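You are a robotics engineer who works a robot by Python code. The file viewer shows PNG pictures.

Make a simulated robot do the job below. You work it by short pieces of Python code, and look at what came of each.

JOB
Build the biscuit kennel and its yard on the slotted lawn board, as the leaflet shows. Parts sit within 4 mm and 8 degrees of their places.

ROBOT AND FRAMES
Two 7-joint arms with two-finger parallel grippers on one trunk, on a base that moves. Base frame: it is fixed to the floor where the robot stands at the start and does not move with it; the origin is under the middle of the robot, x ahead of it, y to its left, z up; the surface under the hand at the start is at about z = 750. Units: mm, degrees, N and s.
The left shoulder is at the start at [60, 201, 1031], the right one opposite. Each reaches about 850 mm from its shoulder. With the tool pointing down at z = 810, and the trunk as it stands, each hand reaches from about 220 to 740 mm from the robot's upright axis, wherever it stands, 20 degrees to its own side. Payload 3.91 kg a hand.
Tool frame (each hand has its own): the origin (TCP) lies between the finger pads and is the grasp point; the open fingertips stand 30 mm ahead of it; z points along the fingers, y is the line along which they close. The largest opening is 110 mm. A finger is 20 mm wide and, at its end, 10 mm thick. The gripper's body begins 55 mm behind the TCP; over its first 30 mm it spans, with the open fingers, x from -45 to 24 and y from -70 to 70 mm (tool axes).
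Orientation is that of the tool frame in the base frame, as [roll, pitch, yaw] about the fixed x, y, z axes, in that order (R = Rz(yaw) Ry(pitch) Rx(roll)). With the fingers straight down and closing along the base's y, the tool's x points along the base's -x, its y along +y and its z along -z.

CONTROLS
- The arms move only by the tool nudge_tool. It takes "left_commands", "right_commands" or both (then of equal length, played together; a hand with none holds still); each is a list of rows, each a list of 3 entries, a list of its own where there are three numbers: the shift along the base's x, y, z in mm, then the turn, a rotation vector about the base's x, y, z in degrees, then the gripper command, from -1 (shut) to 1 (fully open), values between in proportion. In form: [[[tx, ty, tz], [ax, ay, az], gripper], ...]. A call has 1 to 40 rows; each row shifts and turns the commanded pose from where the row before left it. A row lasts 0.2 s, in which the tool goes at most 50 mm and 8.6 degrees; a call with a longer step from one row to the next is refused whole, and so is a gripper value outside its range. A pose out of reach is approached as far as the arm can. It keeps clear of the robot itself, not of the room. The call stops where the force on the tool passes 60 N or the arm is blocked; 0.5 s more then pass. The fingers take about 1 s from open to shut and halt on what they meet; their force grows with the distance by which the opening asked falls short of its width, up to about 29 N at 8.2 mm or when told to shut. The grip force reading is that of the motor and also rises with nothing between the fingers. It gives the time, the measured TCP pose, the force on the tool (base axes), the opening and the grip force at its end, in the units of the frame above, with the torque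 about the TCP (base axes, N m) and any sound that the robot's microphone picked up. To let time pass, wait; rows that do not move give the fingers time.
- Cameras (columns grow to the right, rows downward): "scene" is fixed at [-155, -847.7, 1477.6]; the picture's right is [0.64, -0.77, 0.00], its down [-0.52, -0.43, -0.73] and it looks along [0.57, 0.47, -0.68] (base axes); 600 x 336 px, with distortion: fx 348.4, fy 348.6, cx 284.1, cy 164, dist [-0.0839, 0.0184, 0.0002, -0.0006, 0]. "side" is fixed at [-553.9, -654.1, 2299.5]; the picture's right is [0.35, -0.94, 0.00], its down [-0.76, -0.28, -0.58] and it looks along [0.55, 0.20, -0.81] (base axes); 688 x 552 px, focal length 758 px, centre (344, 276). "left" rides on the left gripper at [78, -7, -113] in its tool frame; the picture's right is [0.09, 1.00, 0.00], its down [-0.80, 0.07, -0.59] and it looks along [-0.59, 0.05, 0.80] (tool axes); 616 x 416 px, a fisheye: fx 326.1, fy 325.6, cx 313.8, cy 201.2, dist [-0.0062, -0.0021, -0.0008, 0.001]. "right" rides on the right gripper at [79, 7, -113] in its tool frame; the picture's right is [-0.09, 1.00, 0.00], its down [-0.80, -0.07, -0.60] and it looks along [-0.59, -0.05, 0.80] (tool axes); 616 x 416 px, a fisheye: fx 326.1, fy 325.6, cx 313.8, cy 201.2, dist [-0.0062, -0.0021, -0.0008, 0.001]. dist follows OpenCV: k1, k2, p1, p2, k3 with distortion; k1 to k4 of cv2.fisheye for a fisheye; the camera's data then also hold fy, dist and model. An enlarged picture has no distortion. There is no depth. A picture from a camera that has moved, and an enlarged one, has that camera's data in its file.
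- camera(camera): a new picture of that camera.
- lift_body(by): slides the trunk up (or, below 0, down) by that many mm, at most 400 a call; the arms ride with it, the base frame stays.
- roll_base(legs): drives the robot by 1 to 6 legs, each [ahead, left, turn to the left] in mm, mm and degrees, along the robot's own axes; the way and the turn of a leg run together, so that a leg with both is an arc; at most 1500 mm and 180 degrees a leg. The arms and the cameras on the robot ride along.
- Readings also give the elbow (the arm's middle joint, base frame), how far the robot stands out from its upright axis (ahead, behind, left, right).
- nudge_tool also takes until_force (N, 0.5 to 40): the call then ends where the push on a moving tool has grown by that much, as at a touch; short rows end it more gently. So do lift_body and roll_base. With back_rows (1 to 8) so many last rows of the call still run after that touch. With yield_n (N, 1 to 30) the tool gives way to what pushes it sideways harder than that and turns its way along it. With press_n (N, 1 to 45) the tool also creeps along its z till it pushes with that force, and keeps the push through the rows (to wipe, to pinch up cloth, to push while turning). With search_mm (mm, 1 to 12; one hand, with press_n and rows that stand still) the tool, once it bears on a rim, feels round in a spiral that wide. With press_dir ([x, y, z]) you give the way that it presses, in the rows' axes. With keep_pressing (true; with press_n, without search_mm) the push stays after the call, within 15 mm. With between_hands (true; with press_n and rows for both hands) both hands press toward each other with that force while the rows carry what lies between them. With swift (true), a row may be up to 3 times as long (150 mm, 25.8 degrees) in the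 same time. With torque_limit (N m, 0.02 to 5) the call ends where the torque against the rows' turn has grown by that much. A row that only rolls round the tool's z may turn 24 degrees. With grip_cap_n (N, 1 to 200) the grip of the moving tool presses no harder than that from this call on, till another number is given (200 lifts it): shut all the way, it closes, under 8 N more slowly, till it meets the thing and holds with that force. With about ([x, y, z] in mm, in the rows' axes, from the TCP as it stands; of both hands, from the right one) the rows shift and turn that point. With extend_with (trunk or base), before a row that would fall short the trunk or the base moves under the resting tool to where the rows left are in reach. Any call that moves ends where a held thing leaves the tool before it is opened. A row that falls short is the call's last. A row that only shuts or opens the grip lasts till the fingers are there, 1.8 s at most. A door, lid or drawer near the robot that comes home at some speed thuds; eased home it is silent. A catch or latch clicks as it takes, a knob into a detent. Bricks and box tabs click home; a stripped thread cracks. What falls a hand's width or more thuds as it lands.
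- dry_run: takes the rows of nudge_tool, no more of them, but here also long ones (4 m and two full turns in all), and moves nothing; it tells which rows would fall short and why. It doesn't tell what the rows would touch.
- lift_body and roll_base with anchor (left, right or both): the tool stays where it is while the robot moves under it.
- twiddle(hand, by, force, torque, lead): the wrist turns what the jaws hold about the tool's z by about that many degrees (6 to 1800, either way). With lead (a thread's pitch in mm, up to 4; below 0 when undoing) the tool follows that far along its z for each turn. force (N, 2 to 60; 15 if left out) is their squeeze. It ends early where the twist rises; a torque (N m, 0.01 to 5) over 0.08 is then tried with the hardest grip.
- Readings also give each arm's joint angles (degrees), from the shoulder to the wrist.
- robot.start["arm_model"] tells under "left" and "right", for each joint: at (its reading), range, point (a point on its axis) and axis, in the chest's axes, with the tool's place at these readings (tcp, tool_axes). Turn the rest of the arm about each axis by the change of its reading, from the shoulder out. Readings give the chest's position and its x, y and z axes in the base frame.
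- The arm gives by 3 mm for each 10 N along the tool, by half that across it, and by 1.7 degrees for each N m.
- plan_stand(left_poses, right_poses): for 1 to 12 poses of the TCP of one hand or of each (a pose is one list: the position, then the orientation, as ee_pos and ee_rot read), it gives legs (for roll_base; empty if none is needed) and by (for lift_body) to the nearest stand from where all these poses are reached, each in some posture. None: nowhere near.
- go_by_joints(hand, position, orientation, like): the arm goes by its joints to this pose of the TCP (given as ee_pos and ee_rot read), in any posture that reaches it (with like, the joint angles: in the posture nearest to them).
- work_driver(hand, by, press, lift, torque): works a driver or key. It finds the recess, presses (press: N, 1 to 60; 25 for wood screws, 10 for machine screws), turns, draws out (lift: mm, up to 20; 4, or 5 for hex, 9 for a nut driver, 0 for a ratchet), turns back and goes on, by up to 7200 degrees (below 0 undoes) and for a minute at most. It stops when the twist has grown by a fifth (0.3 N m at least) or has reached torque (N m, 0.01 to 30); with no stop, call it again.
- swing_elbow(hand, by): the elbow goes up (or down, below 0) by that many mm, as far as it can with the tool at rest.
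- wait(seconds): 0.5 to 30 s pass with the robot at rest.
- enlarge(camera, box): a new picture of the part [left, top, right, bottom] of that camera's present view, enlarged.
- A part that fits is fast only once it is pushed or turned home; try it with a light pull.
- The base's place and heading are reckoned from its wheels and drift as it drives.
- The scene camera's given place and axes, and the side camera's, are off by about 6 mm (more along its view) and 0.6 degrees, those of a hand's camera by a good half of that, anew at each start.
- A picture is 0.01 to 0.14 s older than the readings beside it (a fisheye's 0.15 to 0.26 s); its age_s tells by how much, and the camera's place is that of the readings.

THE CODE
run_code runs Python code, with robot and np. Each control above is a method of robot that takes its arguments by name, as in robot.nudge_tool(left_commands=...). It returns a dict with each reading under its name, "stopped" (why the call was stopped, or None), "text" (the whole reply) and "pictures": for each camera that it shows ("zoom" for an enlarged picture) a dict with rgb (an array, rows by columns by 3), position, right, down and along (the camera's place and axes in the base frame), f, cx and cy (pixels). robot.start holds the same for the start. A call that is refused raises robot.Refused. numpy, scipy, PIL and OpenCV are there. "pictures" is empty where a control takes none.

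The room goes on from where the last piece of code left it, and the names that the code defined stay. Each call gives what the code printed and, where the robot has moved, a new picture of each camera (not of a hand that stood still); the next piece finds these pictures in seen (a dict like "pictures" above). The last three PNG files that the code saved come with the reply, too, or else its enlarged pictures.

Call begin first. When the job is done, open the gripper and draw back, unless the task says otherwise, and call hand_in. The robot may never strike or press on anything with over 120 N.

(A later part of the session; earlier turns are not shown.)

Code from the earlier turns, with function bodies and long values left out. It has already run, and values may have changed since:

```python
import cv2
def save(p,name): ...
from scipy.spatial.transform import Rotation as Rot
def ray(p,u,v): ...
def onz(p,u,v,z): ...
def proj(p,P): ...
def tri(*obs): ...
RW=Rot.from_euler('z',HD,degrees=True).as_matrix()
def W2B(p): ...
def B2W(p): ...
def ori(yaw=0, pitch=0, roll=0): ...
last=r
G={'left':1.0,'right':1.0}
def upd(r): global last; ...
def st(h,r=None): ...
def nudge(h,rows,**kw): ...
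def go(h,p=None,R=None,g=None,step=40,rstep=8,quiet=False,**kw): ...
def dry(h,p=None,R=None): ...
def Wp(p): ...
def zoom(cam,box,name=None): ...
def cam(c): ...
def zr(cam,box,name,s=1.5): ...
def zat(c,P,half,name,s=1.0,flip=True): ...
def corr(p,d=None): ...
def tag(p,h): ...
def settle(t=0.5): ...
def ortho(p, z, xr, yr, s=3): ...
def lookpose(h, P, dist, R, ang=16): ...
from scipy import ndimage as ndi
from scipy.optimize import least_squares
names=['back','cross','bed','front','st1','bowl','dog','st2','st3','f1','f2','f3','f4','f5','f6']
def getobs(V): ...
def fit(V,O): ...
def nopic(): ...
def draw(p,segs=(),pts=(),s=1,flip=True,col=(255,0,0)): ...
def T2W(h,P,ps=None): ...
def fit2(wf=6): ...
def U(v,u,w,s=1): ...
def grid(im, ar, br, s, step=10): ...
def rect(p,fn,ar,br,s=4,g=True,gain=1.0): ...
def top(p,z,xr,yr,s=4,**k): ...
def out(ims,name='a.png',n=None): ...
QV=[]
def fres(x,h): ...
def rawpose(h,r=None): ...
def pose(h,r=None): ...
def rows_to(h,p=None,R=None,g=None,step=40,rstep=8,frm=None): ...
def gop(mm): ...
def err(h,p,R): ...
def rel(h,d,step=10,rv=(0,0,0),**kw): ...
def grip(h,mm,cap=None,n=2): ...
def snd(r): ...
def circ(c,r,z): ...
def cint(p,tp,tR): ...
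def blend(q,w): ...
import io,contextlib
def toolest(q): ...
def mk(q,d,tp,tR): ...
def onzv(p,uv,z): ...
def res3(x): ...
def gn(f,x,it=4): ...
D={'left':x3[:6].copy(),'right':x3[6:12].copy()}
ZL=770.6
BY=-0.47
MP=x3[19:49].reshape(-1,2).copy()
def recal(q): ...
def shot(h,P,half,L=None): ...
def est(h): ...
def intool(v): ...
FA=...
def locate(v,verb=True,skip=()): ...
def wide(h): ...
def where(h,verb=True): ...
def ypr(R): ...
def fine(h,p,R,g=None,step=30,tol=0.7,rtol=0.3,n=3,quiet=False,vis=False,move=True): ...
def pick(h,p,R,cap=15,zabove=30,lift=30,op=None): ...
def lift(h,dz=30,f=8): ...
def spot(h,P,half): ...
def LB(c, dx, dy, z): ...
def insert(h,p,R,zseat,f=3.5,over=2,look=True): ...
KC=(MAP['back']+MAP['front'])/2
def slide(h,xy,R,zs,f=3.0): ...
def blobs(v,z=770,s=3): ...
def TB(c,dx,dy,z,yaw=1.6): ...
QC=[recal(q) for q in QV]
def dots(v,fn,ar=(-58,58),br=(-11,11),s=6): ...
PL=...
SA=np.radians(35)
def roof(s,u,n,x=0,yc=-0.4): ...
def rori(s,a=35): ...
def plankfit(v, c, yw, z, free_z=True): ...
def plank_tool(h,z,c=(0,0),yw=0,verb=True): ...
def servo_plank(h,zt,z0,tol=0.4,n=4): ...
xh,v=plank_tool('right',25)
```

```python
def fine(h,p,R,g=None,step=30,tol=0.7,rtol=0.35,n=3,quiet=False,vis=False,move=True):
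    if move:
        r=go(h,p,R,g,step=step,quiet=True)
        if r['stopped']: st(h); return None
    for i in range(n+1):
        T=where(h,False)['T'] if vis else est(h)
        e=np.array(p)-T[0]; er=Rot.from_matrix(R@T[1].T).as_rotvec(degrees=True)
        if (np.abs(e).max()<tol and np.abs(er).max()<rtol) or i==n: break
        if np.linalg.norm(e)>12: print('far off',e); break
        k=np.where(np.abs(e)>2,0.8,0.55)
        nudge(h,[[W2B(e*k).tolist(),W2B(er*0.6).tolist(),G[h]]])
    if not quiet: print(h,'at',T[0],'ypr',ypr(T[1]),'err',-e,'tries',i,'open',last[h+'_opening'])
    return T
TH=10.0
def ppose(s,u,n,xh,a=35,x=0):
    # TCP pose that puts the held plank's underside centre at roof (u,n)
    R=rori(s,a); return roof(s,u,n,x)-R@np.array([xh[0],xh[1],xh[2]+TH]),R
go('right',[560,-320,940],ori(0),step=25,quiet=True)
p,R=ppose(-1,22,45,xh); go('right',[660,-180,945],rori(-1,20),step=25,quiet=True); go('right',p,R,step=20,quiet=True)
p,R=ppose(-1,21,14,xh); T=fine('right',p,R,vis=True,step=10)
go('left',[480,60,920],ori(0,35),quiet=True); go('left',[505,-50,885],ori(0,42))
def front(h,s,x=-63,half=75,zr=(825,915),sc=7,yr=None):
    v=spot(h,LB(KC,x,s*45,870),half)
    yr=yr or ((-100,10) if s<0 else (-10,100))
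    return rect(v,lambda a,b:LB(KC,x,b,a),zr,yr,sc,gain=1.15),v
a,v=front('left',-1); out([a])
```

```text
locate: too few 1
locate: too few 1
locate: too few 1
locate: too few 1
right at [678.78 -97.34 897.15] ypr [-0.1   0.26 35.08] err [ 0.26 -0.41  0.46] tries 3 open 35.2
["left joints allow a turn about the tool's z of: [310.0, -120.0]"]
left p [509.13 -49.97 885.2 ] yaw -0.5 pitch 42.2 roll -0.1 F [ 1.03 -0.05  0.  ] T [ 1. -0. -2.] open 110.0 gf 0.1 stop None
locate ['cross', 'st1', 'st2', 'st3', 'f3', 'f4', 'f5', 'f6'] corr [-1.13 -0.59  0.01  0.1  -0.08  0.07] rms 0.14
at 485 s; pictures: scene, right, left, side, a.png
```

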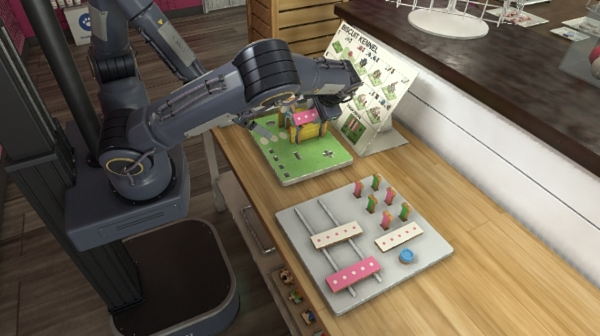

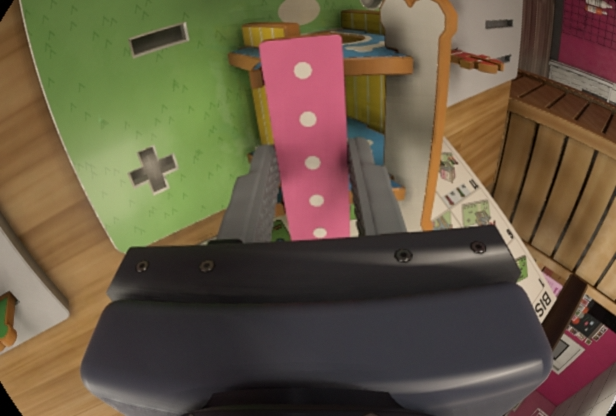

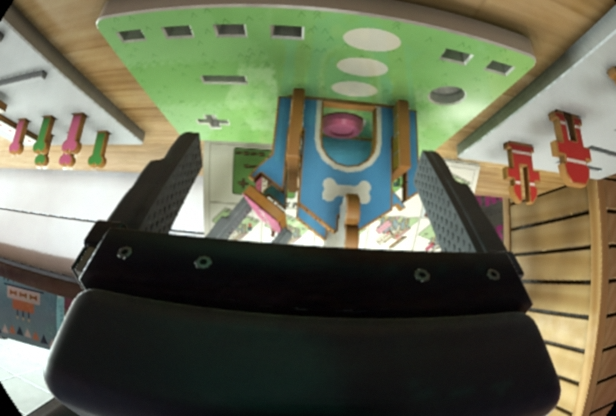

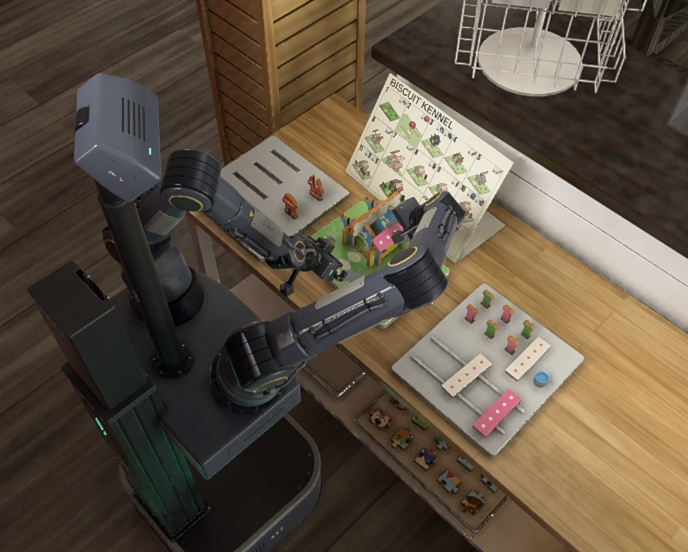

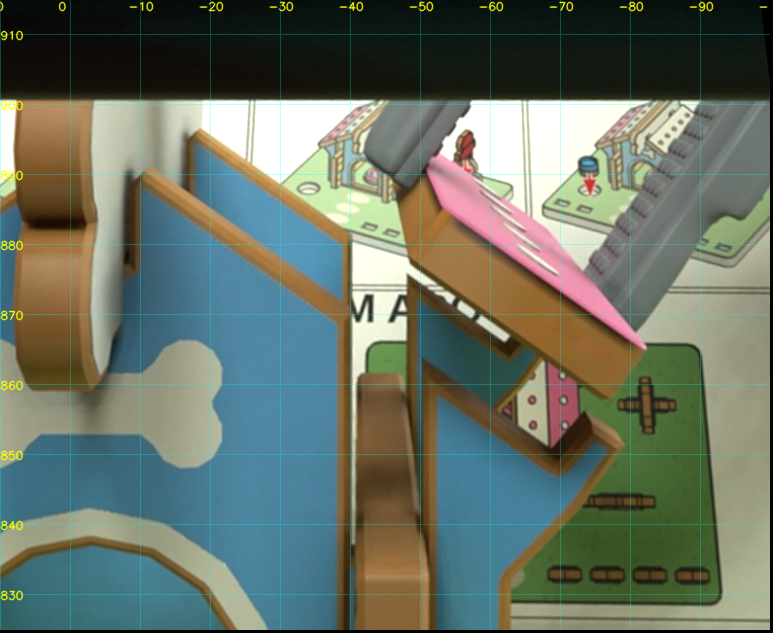

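```python
TH=9.0
def nvec(s): return roof(s,0,1)-roof(s,0,0)
def uvec(s): return roof(s,1,0)-roof(s,0,0)
def unx(s,T,xh):
    P=T[0]+T[1]@np.array([xh[0],xh[1],xh[2]+TH])-roof(s,0,0); return np.array([P@uvec(s),P@nvec(s),P@(roof(s,0,0,1)-roof(s,0,0))])
rel('right',-nvec(-1)*9,step=3); print(unx(-1,est('right'),xh))
r=rel('right',-nvec(-1)*9,step=1.5,until_force=2); T=est('right'); print(unx(-1,T,xh),B2W(last['right_mean force']))
x,_=plank_tool('right',25)
a,v=front('left',-1); out([a])
```

```text
[21.09  5.91 -2.03]
STOPPED: stopped in row 5 (right hand): the force on the tool changed by as much as was asked; the commanded pose now lies on the row's line, as far along as the tool got
[21.27  2.97 -1.02] [-0.16  0.3  -0.54]
plank in tool [-0.44 -0.14 25.17  0.03  0.02]
locate ['cross', 'st1', 'st2', 'st3', 'f3', 'f4', 'f5', 'f6'] corr [-1.14 -0.66  0.02  0.11 -0.09  0.09] rms 0.13
at 490 s; pictures: scene, right, side, a.png
```

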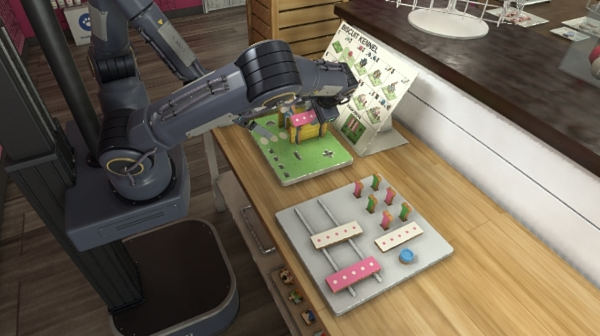

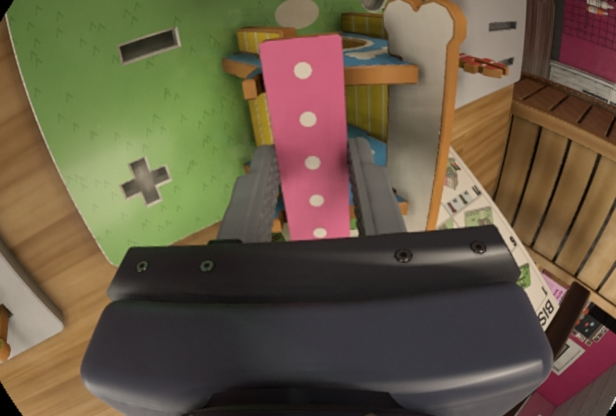

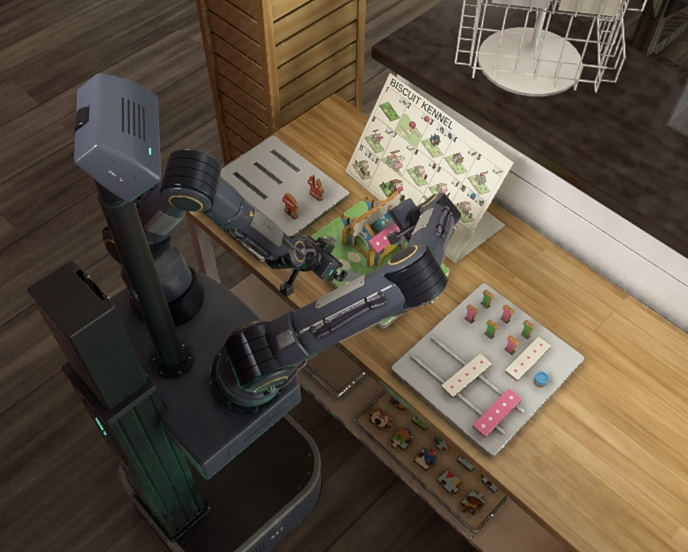

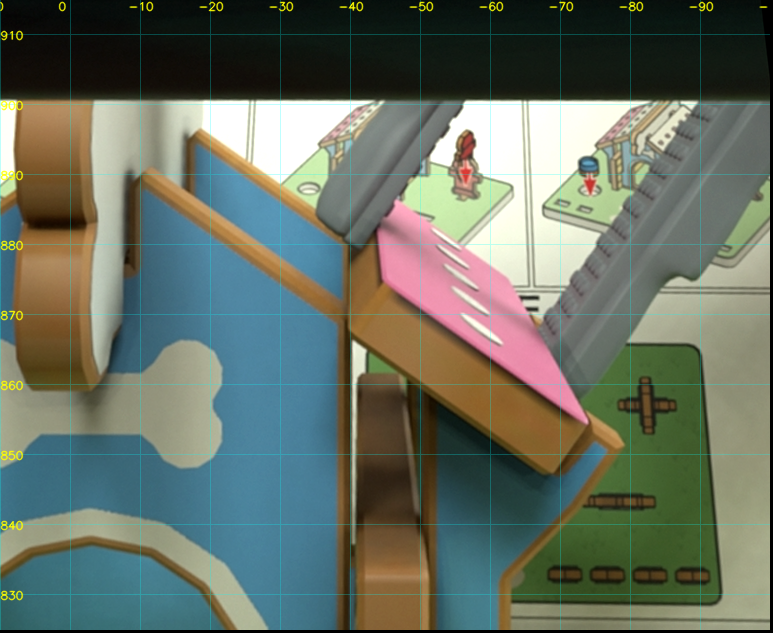

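```python
r=rel('right',-uvec(-1)*4+np.array([0.8,0,0]),step=1,until_force=2); T=est('right'); print(unx(-1,T,xh),B2W(last['right_mean force']))
r=rel('right',-nvec(-1)*3,step=1,until_force=2); T=est('right'); print(unx(-1,T,xh),B2W(last['right_mean force']))
x,_=plank_tool('right',25)
a,v=front('left',-1,zr=(835,900),yr=(-90,-20))
grip('right',42,n=4); x,_=plank_tool('right',25); st('right')
b,v=front('left',-1,zr=(835,900),yr=(-90,-20)); out([a,b])
```

```text
STOPPED: stopped in row 5 (right hand): the force on the tool changed by as much as was asked; the commanded pose now lies on the row's line, as far along as the tool got
[18.19  3.01 -0.98] [-0.46 -0.98 -0.12]
STOPPED: stopped in row 2 (right hand): the force on the tool changed by as much as was asked; the commanded pose now lies on the row's line, as far along as the tool got
[18.12  2.96 -1.18] [-0.27 -0.29 -0.26]
plank in tool [-0.44 -0.13 25.19  0.01  0.01]
locate ['cross', 'st1', 'st2', 'st3', 'f3', 'f4', 'f5', 'f6'] corr [-1.14 -0.58 -0.04  0.1  -0.09  0.07] rms 0.13
plank in tool [-0.3  -1.06 25.46  0.31  0.05]
right p [677.28 -92.24 885.3 ] yaw -0.2 pitch 0.1 roll 35.2 F [-1.25  0.73  0.7 ] T [ 1. -2.  1.] open 42.4 gf 0.2 stop None
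locate ['cross', 'st1', 'st2', 'st3', 'f3', 'f4', 'f5', 'f6'] corr [-1.09 -0.55 -0.03  0.09 -0.08  0.06] rms 0.14
at 497 s; pictures: scene, right, side, a.png
```

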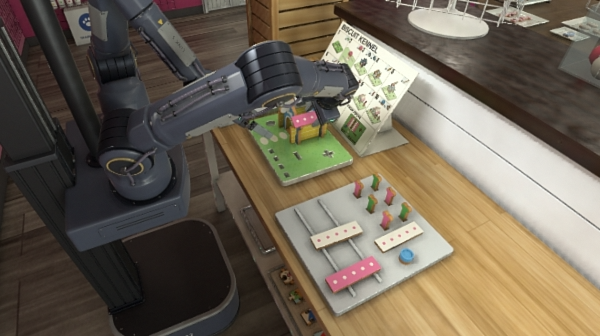

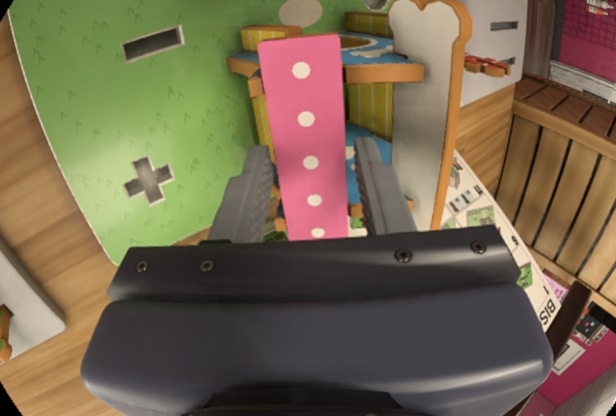

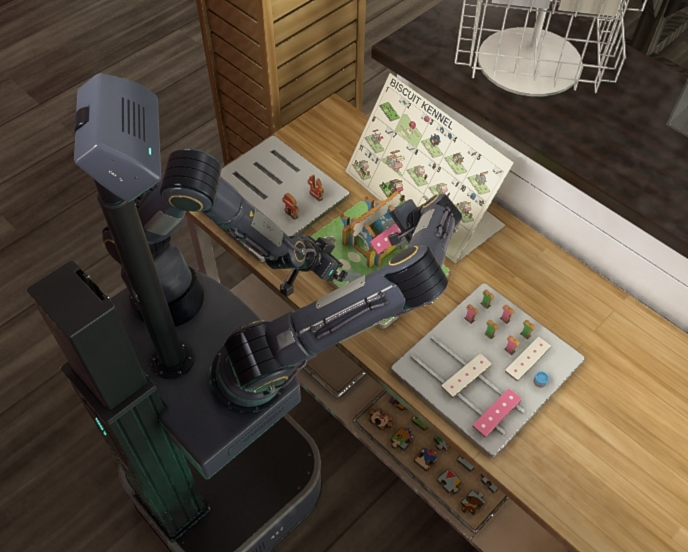

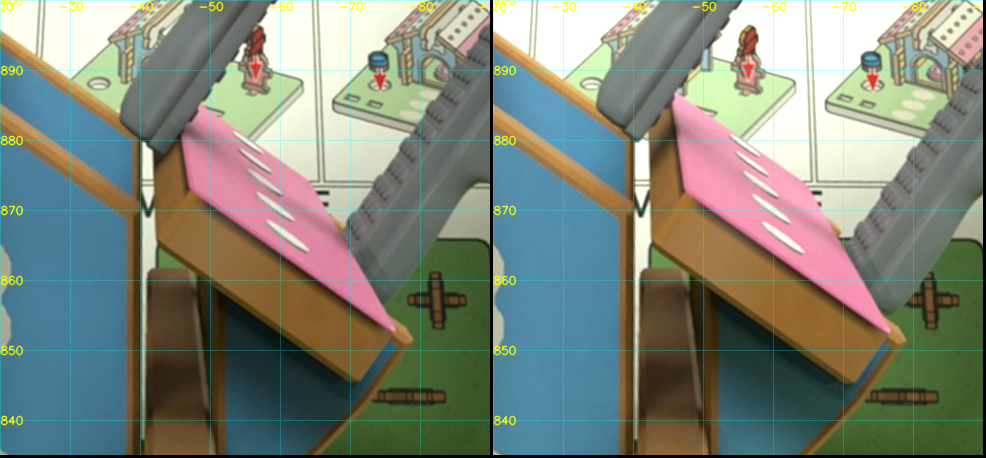

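```python
def roof(s,u,n,x=0,yc=-0.4):
    u=u-0.7; n=n+2.3
    return np.array(LB(KC,x,yc+s*(69.5-u*np.cos(SA)+n*np.sin(SA)),844.3+u*np.sin(SA)+n*np.cos(SA)))
def servo_plank(h,zt,z0,tol=0.4,n=5):
    for i in range(n+1):
        x,v=plank_tool(h,z0,verb=False); tR=pose(h)[1]
        e=x[:3]-[0,0,zt]
        if (abs(e[0])<1 and abs(e[1])<0.9 and abs(e[2])<tol and abs(x[3])<0.6) or i==n: break
        e=e*np.where(np.abs(e)>3,0.95,0.6)
        r=rel(h,tR@e,step=5,rv=tR@[0,0,x[3]*0.8],**({'until_force':4} if e[2]>3 else {}))
        if r['stopped']: st(h); break
        z0=x[2]-e[2]
    print('servo',i,x); return x
rel('right',nvec(-1)*35,step=7)
go('right',[640,-220,950],rori(-1,15),quiet=True)
go('right',[538.7,-539.6,930],ori(1.3),g=gop(56),quiet=True)
T=fine('right',[538.7,-539.6,845],ori(1.3),n=1)
x=servo_plank('right',38,59,tol=2); x=servo_plank('right',25,38)
grip('right',0,cap=12,n=1); x,v=plank_tool('right',25); st('right')
r=lift('right',20); xh,v=plank_tool('right',25)
go('right',[560,-500,940],ori(0),step=25,quiet=True)
go('left',[470,90,890],ori(-15,42),quiet=True)
nopic()
```

```text
right at [ 537.18 -538.74  844.92] ypr [1.56 0.17 0.1 ] err [-1.52  0.86 -0.08] tries 1 open 56.5
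servo 2 [ 0.17  0.84 38.37 -0.28 -0.04]
servo 1 [-0.19 -0.81 24.73 -0.27 -0.05]
plank in tool [ 0.11 -0.17 25.12 -0.19  0.17]
right p [ 539.24 -538.74  810.  ] yaw 1.0 pitch -0.1 roll -0.1 F [ 0.06  1.48 -0.9 ] T [-3.  2. -1.] open 35.4 gf 11.2 stop None
right p [ 538.28 -540.65  831.3 ] yaw 1.0 pitch -0.1 roll 0.0 F [-0.41 -0.53 -0.4 ] T [0. 1. 0.] open 35.4 gf 11.1 stop None
mean F [-0.04 -0.4  -0.85]
plank in tool [ 0.11 -0.15 25.16 -0.18  0.16]
at 518 s; pictures: scene, right, left, side, n.png
```

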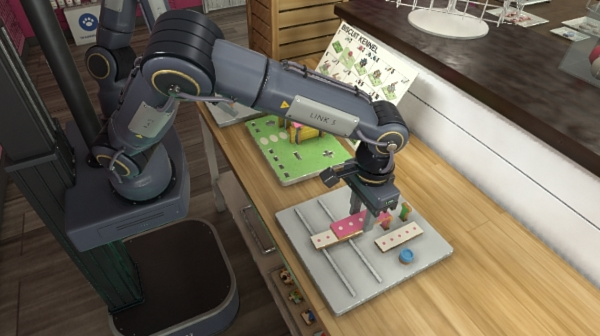

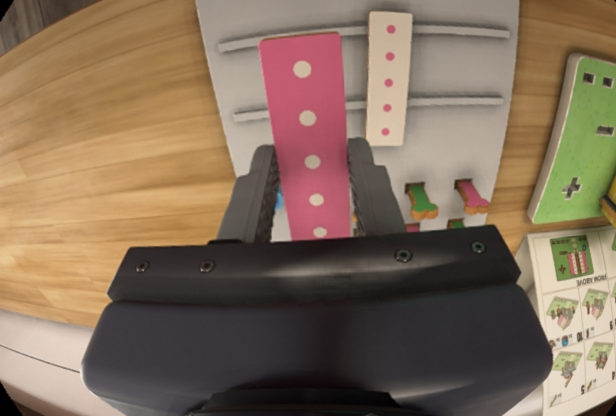

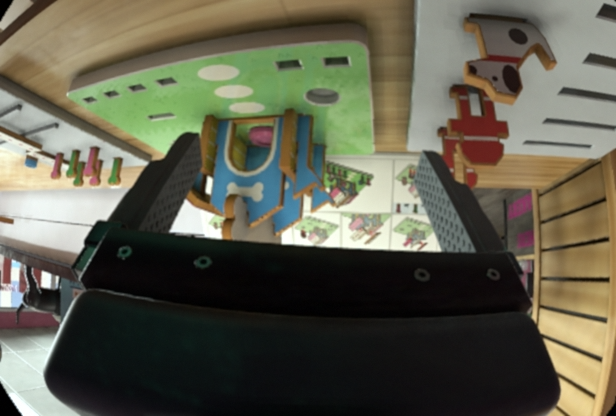

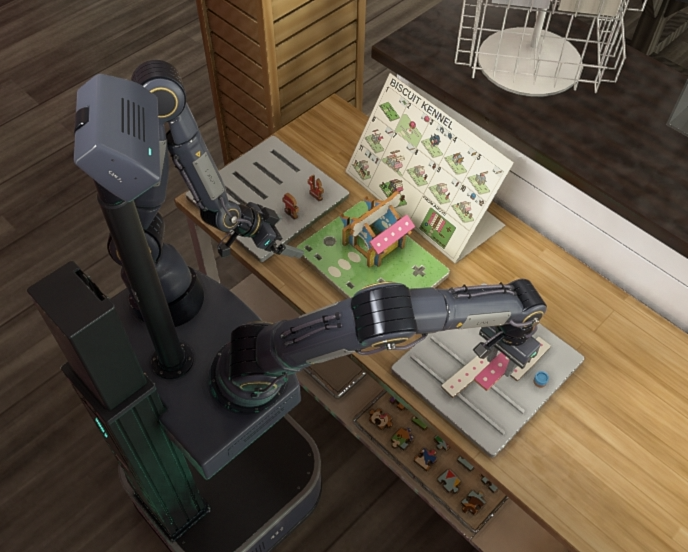

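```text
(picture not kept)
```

```python
go('right',[640,-200,985],ori(0),step=25,quiet=True)
p,R=ppose(1,22,75,xh); print(p)
d=dry('right',[679,50,985],rori(1,15))
go('right',[679,50,985],rori(1,15),step=25)
d=dry('right',p,R)
if 'every row' in d['text']:
    go('right',p,R,step=15)
    p,R=ppose(1,21.5,14,xh); d=dry('right',p,R)
    if 'every row' in d['text']:
        T=fine('right',p,R,vis=True,step=10,n=2); print(unx(1,T,xh)); print(last['right_joint angles'],last['right_elbow'],last['chest position'])
```

```text
[680.65  99.53 947.73]
every row is in reach
["right joints allow a turn about the tool's z of: [140.0, -220.0]"]
right p [678.64  50.06 979.3 ] yaw -0.4 pitch -0.2 roll -15.0 F [-0.53  0.18 -1.1 ] T [-3.  3.  0.] open 35.4 gf 11.2 stop None
right hand would fall short: row 3 (row 3: joint 4, 6 at its end (1 is at the shoulder); short by 13.0 mm and 4.0 degrees; no clear posture reaches the last pose from here; it does with the base 100.0 mm ahead and 0.0 to the left; it does with the tool turned by [11.0, -25.0, 12.0] degrees about the base axes; with extend_with the robot looks for a place from which the rows are in reach)
at 524 s; pictures: scene, right, side
```

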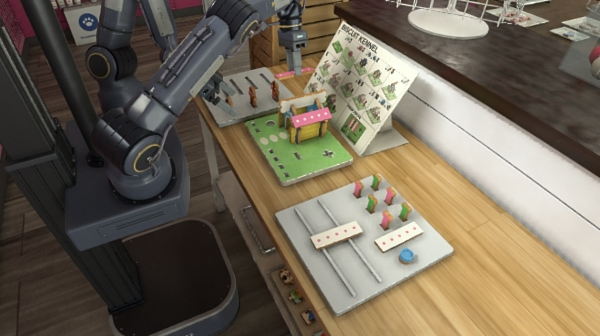

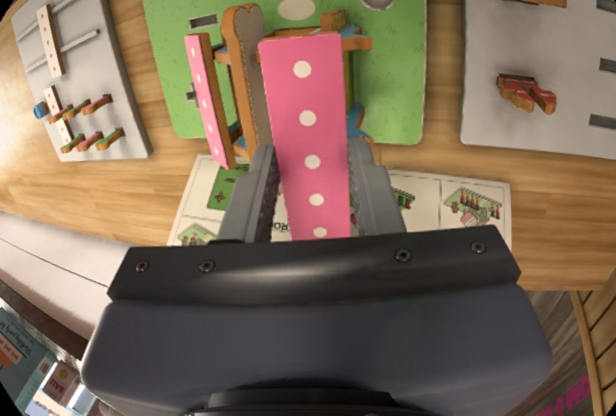

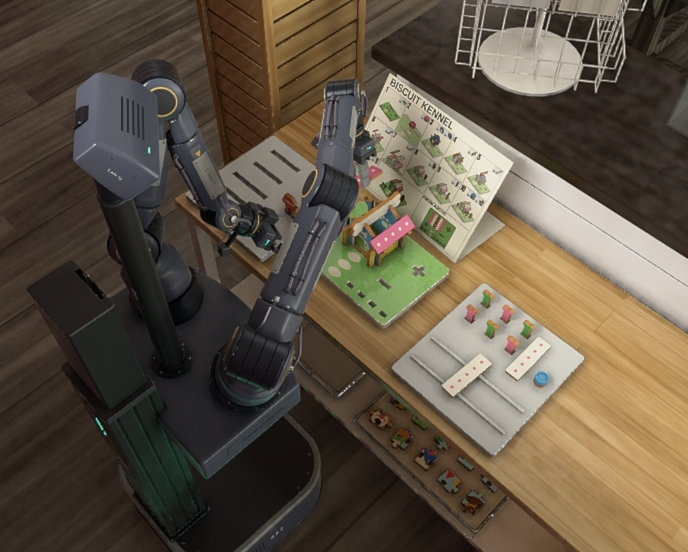

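```python
OFFW=np.zeros(3)
def rawpose(h,r=None):
    r=r or last
    return B2W(r[h+'_ee_pos'])+OFFW, RW.T@Rot.from_euler('xyz',r[h+'_ee_rot'],degrees=True).as_matrix()
def Wp(p):
    q=dict(p)
    for k in('position','right','down','along'): q[k]=B2W(p[k])
    q['position']=q['position']+OFFW
    return q
def reframe(views):
    # fit a planar shift and turn of my frame from lawn features seen in several views
    global RW,OFFW
    A=[];B=[]
    for v in views:
        Bl=blobs(v,ZL)
        for b in Bl:
            d=np.linalg.norm(MP-b[:2],axis=1); j=d.argmin()
            if d[j]<14 and abs(b[2]/FA[j,0]-1)<0.09 and abs(b[3]-FA[j,1])<1.8 and abs(b[4]-FA[j,2])<2: A.append(b[:2]);B.append(MP[j])
    A=np.array(A);B=np.array(B); a=A-A.mean(0); b=B-B.mean(0)
    th=np.arctan2((a[:,0]*b[:,1]-a[:,1]*b[:,0]).sum(),(a*b).sum()); Rz=Rot.from_euler('z',th).as_matrix()
    t=np.r_[B.mean(0),0]-Rz@np.r_[A.mean(0),0]
    print('n',len(A),'turn %.2f'%np.degrees(th),'shift at lawn',B.mean(0)-A.mean(0),'rms',(A@Rz[:2,:2].T+t[:2]-B).std())
    RW=RW@Rz.T; OFFW=Rz@OFFW+t
go('right',[600,-200,990],ori(-16),step=25,quiet=True)
go('left',[470,120,960],ori(-30,30),quiet=True)
r=upd(robot.roll_base(legs=[[0,0,16]])); print(r['stopped'],r['robot x, y, heading']); st('left'); st('right')
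V=[]
for p in([590,-70,985],[560,-100,960],[570,10,985]):
    go('right',p,ori(0),step=25,quiet=True); settle(); V.append(wide('right'))
reframe(V); w=where('right'); nopic()
```

```text
None [101.8, -49.5, -9.6]
left p [422.53 215.87 957.9 ] yaw -14.4 pitch 29.9 roll -0.3 F [ 0.13 -0.05 -0.4 ] T [-3.  3.  4.] open 110.0 gf 0.1 stop None
right p [636.94 -59.95 994.6 ] yaw -0.1 pitch -0.0 roll -0.1 F [-0.23 -0.22 -0.3 ] T [-2. -1. -1.] open 35.4 gf 11.7 stop None
n 12 turn 0.22 shift at lawn [-0.48  1.68] rms 0.40498891625471056
locate: too few 0
at 535 s; pictures: scene, right, left, side, n.png
```

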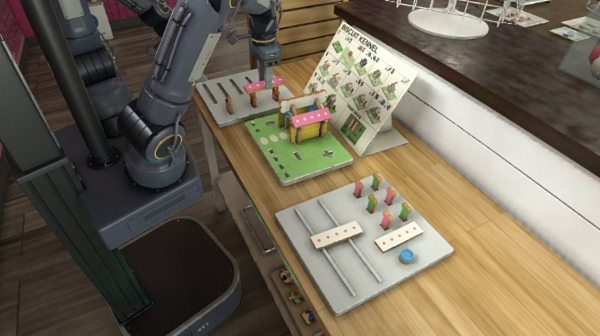

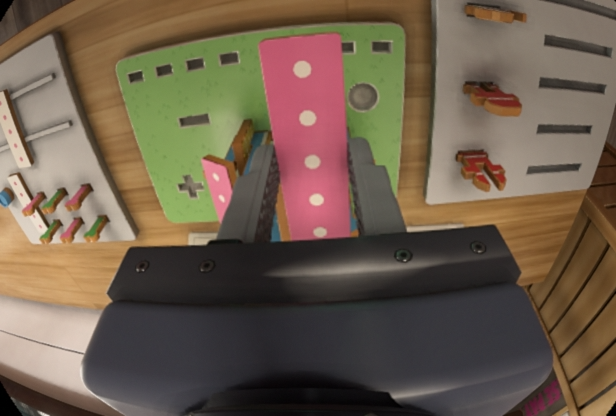

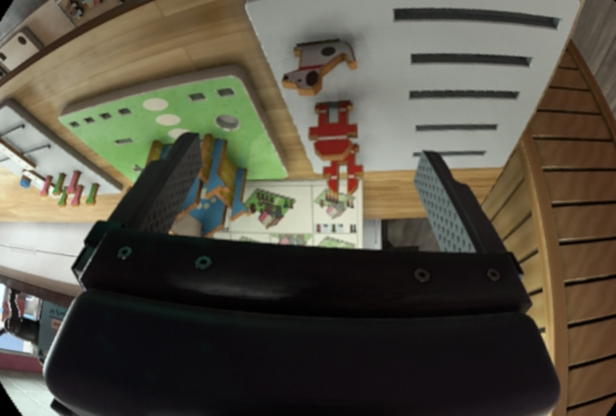

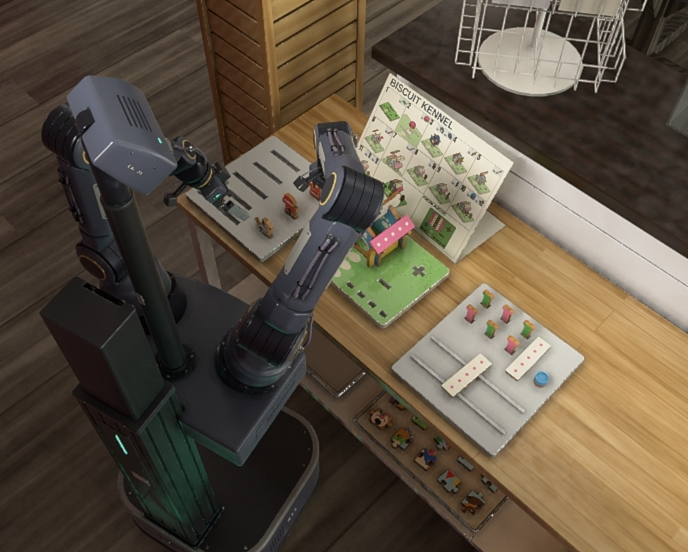

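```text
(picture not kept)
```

```python
w=wide('right')
for b in blobs(w,ZL):
    d=np.linalg.norm(MP-b[:2],axis=1); j=d.argmin(); print(names[j],b[:2]-MP[j],b[2:],FA[j])
p,R=ppose(1,22,60,xh)
go('right',[679,50,985],rori(1,15),step=25,quiet=True)
d=dry('right',p,R)
if 'every row' in d['text']:
    go('right',p,R,step=15)
    p,R=ppose(1,21.5,13,xh); d=dry('right',p,R)
    if 'every row' in d['text']:
        T=fine('right',p,R,step=10,n=2); print(unx(1,T,xh)); print(last['right_joint angles'],last['right_elbow'],last['chest position'])
        dry('left',[485,45,880],ori(-3,42))
nopic()
```

```text
cross [-1.01  0.5 ] [985.67  40.    40.  ] [870.44  38.5   38.5 ]
dog [-0.84  1.26] [657.33  16.33  44.  ] [573.5   14.67  40.33]
f1 [-0.99  0.31] [352.44  15.33  23.67] [323.28  14.5   22.67]
f3 [-0.97  0.36] [345.78  15.33  23.33] [315.94  14.5   22.67]
f4 [-0.95  0.42] [347.22  15.33  23.33] [310.    14.33  22.67]
f5 [-0.92  0.34] [346.33  15.33  23.33] [309.17  14.67  22.33]
f6 [-0.82  0.44] [344.78  15.33  23.33] [308.67  14.5   22.83]
every row is in reach
["right joints allow a turn about the tool's z of: [130.0, -230.0]"]
right p [683.57  93.46 937.  ] yaw -0.5 pitch -0.1 roll -35.0 F [ 0.67 -0.23 -1.4 ] T [-2.  1. -2.] open 35.4 gf 11.2 stop None
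every row is in reach
right at [681.7   65.19 895.1 ] ypr [ -0.52  -0.1  -34.9 ] err [ 1.34  0.81 -1.55] tries 2 open 35.4
[19.88 12.2   1.26]
[-19.9, 68.1, 3.6, 54.3, -45.7, 94.9, 53.3] [426.4, -251.0, 1184.1] [102.4, -47.6, 1031.1]
every row is in reach
at 542 s; pictures: scene, right, side, n.png
```

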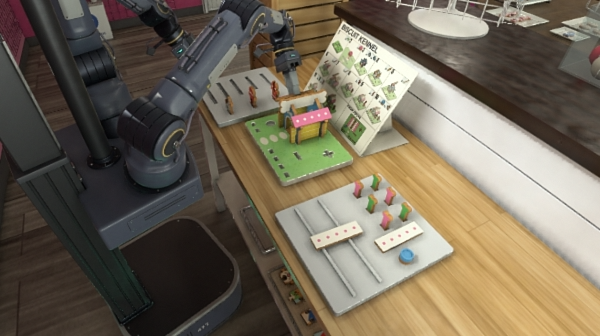

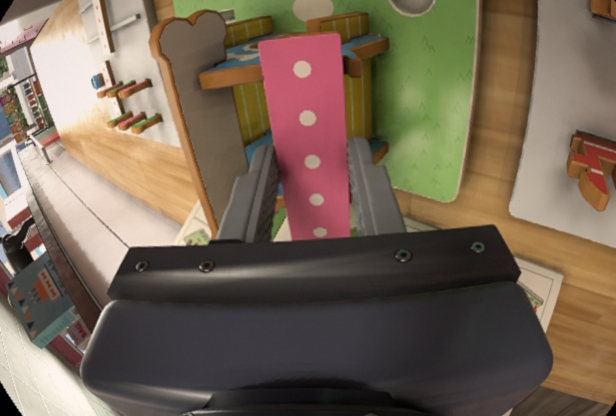

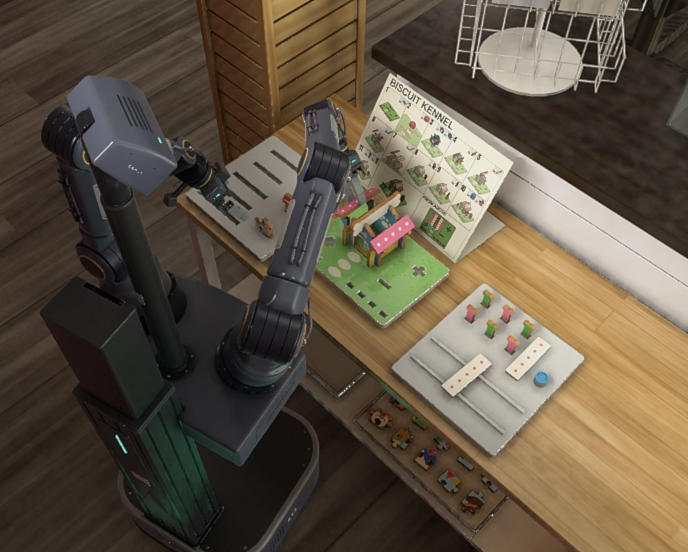

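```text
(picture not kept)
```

```python
def okblob(b,j): return -0.08<b[2]/FA[j,0]-1<0.15 and -1.2<b[3]-FA[j,1]<1.9 and -1.5<b[4]-FA[j,2]<2.2
def locate(v,verb=True,skip=()):
    B=blobs(v,ZL); js=[];uv=[]
    for b in B:
        d=np.linalg.norm(MP-b[:2],axis=1); j=d.argmin()
        if d[j]<6 and names[j] not in SKIP and okblob(b,j):
            js.append(j); uv.append(proj(v,[b[0],b[1],ZL])[0])
    if len(js)<1:
        print('locate: none'); return v
    js=np.array(js);uv=np.array(uv); tp,tR=v['T']; h=v['hand']
    f=lambda n: mk(v,D[h],tp+n[:3],Rot.from_rotvec(n[3:],degrees=True).as_matrix()@tR)
    s=least_squares(lambda n:np.r_[(onzv(f(n),uv,ZL)[:,:2]-MP[js]).ravel()/0.15,n[:3]/[1,1,0.5],n[3:]/[0.07,0.07,0.2]],np.zeros(6),loss='soft_l1',f_scale=2,x_scale=[1,1,1,.1,.1,.1])
    if verb: print('locate',len(js),'corr',s.x[:3],'rms %.2f'%(s.fun[:-6].std()*.15))
    return f(s.x)
SKIP={'bed','front','back'}
go('left',[450,120,920],ori(-8,40),quiet=True); go('left',[485,45,882],ori(-3,42))
T=fine('right',*ppose(1,21.5,10,xh),step=5,n=2); print(unx(1,T,xh))
a,v=front('left',1); out([a])
```

```text
["left joints allow a turn about the tool's z of: [360.0, -90.0]"]
left p [482.8   45.73 884.1 ] yaw -3.4 pitch 41.9 roll 0.0 F [-0.98  0.41 -0.5 ] T [ 4. -2.  0.] open 110.0 gf 0.1 stop None
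right at [680.36  62.56 894.75] ypr [ -0.64   0.22 -35.17] err [ 0.01 -0.1   0.55] tries 1 open 35.4
[21.99 10.39  0.08]
locate 5 corr [ 0.27 -0.34  0.02] rms 0.18
at 547 s; pictures: scene, left, side, a.png
```

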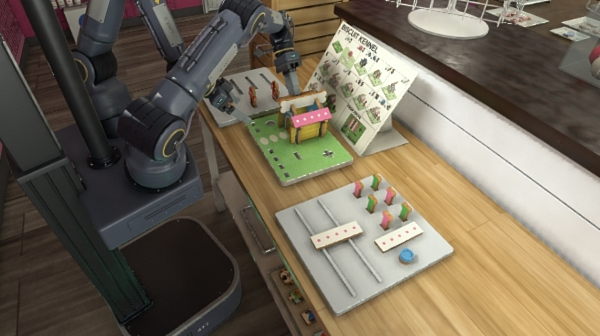

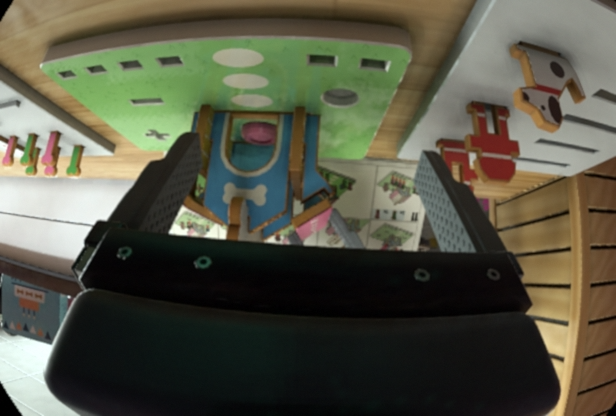

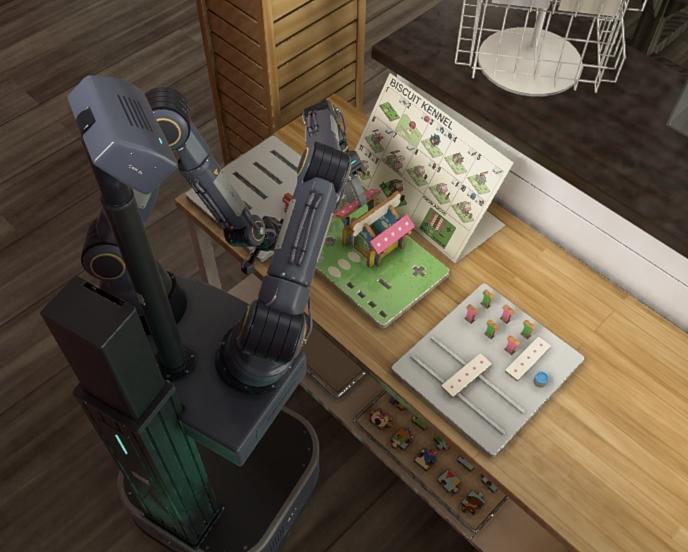

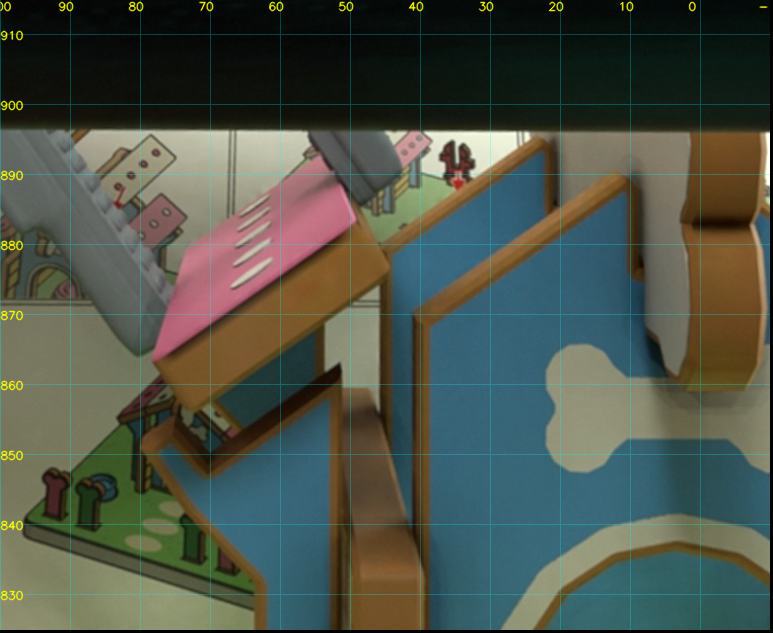

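```python
s=1
rel('right',-nvec(s)*5-uvec(s)*1,step=3); print(unx(s,est('right'),xh))
r=rel('right',-nvec(s)*9,step=1.5,until_force=2); T=est('right'); q=unx(s,T,xh); print(q,B2W(last['right_mean force']))
r=rel('right',-uvec(s)*(q[0]-17)+np.array([-q[2]*0.6,0,0]),step=1,until_force=2); T=est('right'); print(unx(s,T,xh),B2W(last['right_mean force']))
r=rel('right',-nvec(s)*3,step=1,until_force=2); T=est('right'); q=unx(s,T,xh); print(q,B2W(last['right_mean force']))
x,_=plank_tool('right',25)
if abs(q[1])<2.5:
    grip('right',42,n=4); x,_=plank_tool('right',25); st('right')
b,v=front('left',1,zr=(835,900),yr=(20,90)); out([b])
```

```text
[20.99  5.98 -0.63]
STOPPED: stopped in row 5 (right hand): the force on the tool changed by as much as was asked; the commanded pose now lies on the row's line, as far along as the tool got
[20.92  0.85 -0.23] [-0.26  0.12  0.07]
STOPPED: stopped in row 4 (right hand): the force on the tool changed by as much as was asked; the commanded pose now lies on the row's line, as far along as the tool got
[17.46  0.78  0.54] [ 0.16 -1.29 -0.4 ]
STOPPED: stopped in row 3 (right hand): the force on the tool changed by as much as was asked; the commanded pose now lies on the row's line, as far along as the tool got
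[16.52  0.85  0.37] [-0.2  -1.41  0.21]
plank in tool [ 0.09 -0.17 25.21 -0.17  0.08]
plank in tool [-0.21 -0.82 25.38 -0.13  0.  ]
right p [681.    60.42 884.3 ] yaw -0.6 pitch 0.1 roll -35.2 F [ 1.07 -0.81  0.6 ] T [ 4. -0.  3.] open 42.5 gf 0.1 stop None
locate 5 corr [ 0.23 -0.52  0.  ] rms 0.17
at 557 s; pictures: scene, right, side, a.png
```

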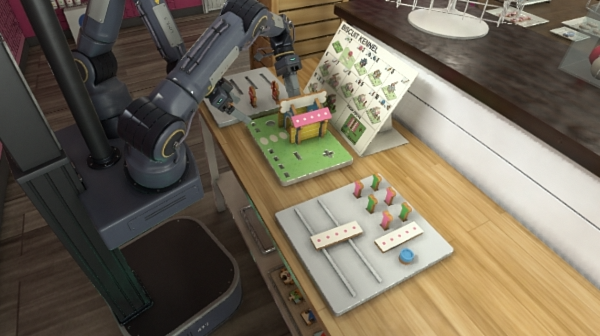

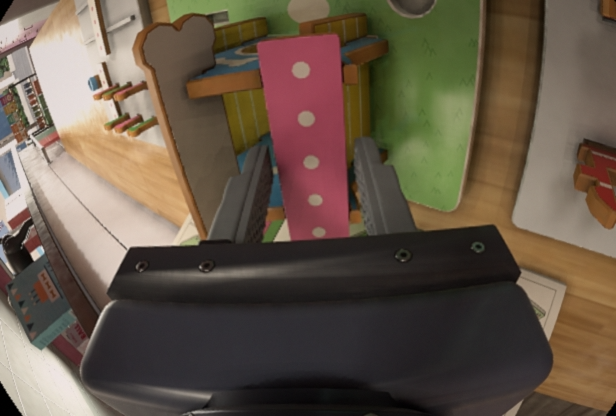

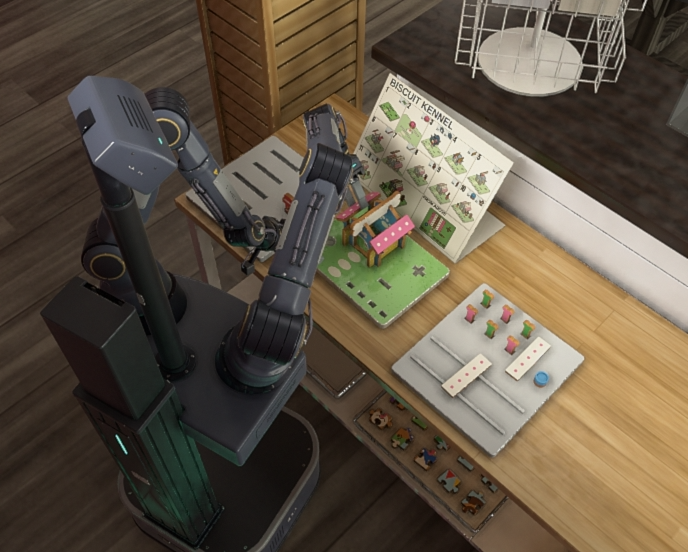

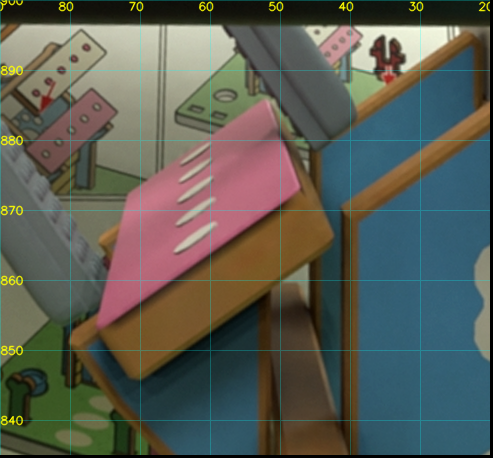

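```python
rel('right',nvec(1)*40,step=8)
go('right',[675,50,985],rori(1,15),step=25,quiet=True)
go('right',[620,-200,985],ori(0),quiet=True)
go('right',[558.9,-434.4,930],ori(-2.5),g=gop(56),quiet=True)
T=fine('right',[558.9,-434.4,845],ori(-2.5),n=1)
x=servo_plank('right',38,59,tol=2); x=servo_plank('right',26.3,38,tol=0.35)
grip('right',0,cap=10,n=1); x,v=plank_tool('right',26); st('right')
r=lift('right',12); xh,v=plank_tool('right',26)
out([draw(v)])
```

```text
right at [ 559.71 -433.23  844.88] ypr [-2.35  0.1  -0.27] err [ 0.81  1.17 -0.12] tries 1 open 56.5
servo 1 [-0.9  -0.23 39.4   0.05 -0.02]
servo 2 [-0.33 -0.   26.55  0.05 -0.09]
plank in tool [-0.02 -0.16 26.23  0.03 -0.03]
right p [ 559.42 -433.66  810.2 ] yaw -2.7 pitch -0.0 roll -0.2 F [-0.18  0.14 -0.2 ] T [-4. -2. -3.] open 35.6 gf 7.3 stop None
right p [ 558.66 -433.48  823.3 ] yaw -2.7 pitch -0.0 roll -0.2 F [-0.62  0.36 -0.3 ] T [-1. -3. -1.] open 35.6 gf 8.0 stop None
mean F [-0.54  0.33 -0.8 ]
plank in tool [-0.02 -0.15 26.24  0.03 -0.  ]
at 577 s; pictures: scene, right, side, a.png
```

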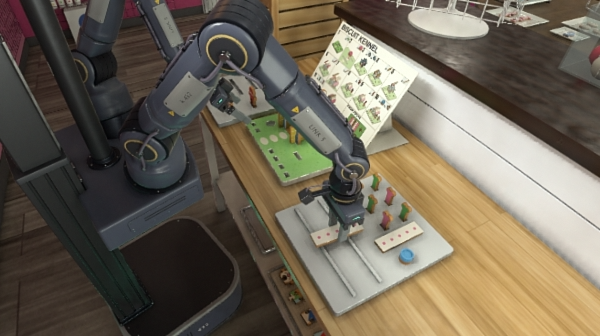

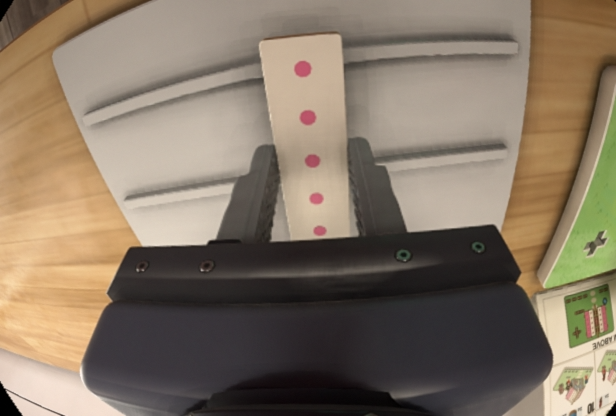

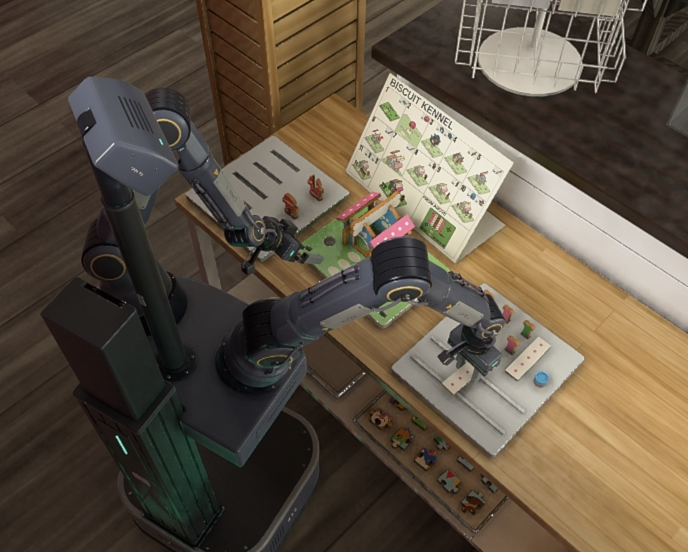

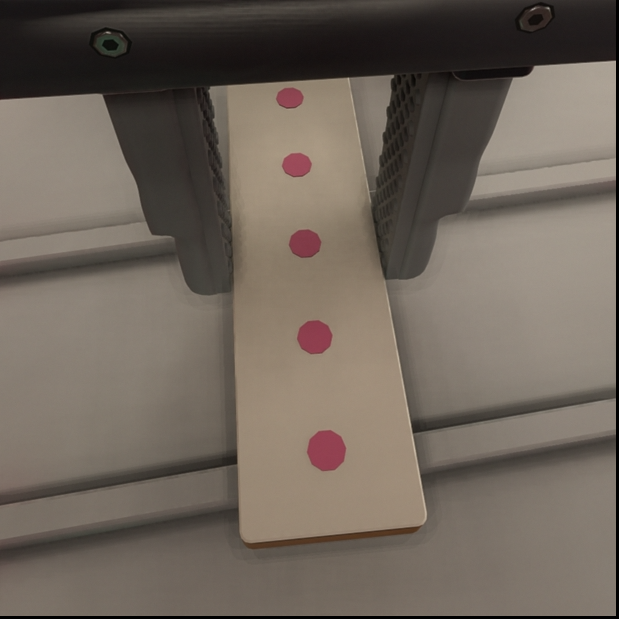

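```python
s=1
go('right',[570,-420,940],ori(0),step=20,quiet=True)
go('right',[640,-200,990],ori(0),step=25,quiet=True)
go('right',[679,40,990],rori(1,15),step=25,quiet=True)
go('right',*ppose(1,53,55,xh),step=15,quiet=True)
T=fine('right',*ppose(1,53.5,16,xh),step=8,n=2); print(unx(s,T,xh))
xh,v=plank_tool('right',26)
xp=plankfit(v,(0,36*s),0,xh[2]+16)
go('left',[490,35,900],ori(-3,44),quiet=True)
a,v2=front('left',1,zr=(840,925),yr=(-15,85)); out([draw(v),a])
```

```text
right at [680.26  40.21 918.1 ] ypr [ -0.54   0.1  -34.96] err [ 0.22 -0.3  -0.25] tries 1 open 35.6
[53.58 15.63  0.26]
plank in tool [-0.   -0.14 26.26  0.02 -0.04]
dots [ 2.  1. -0.] centre [ 0.02 35.55 41.51] yaw -0.03 slope 0.03 rms px 0.02
locate 7 corr [-0.42 -0.3  -0.05] rms 0.16
at 591 s; pictures: scene, right, left, side, a.png
```

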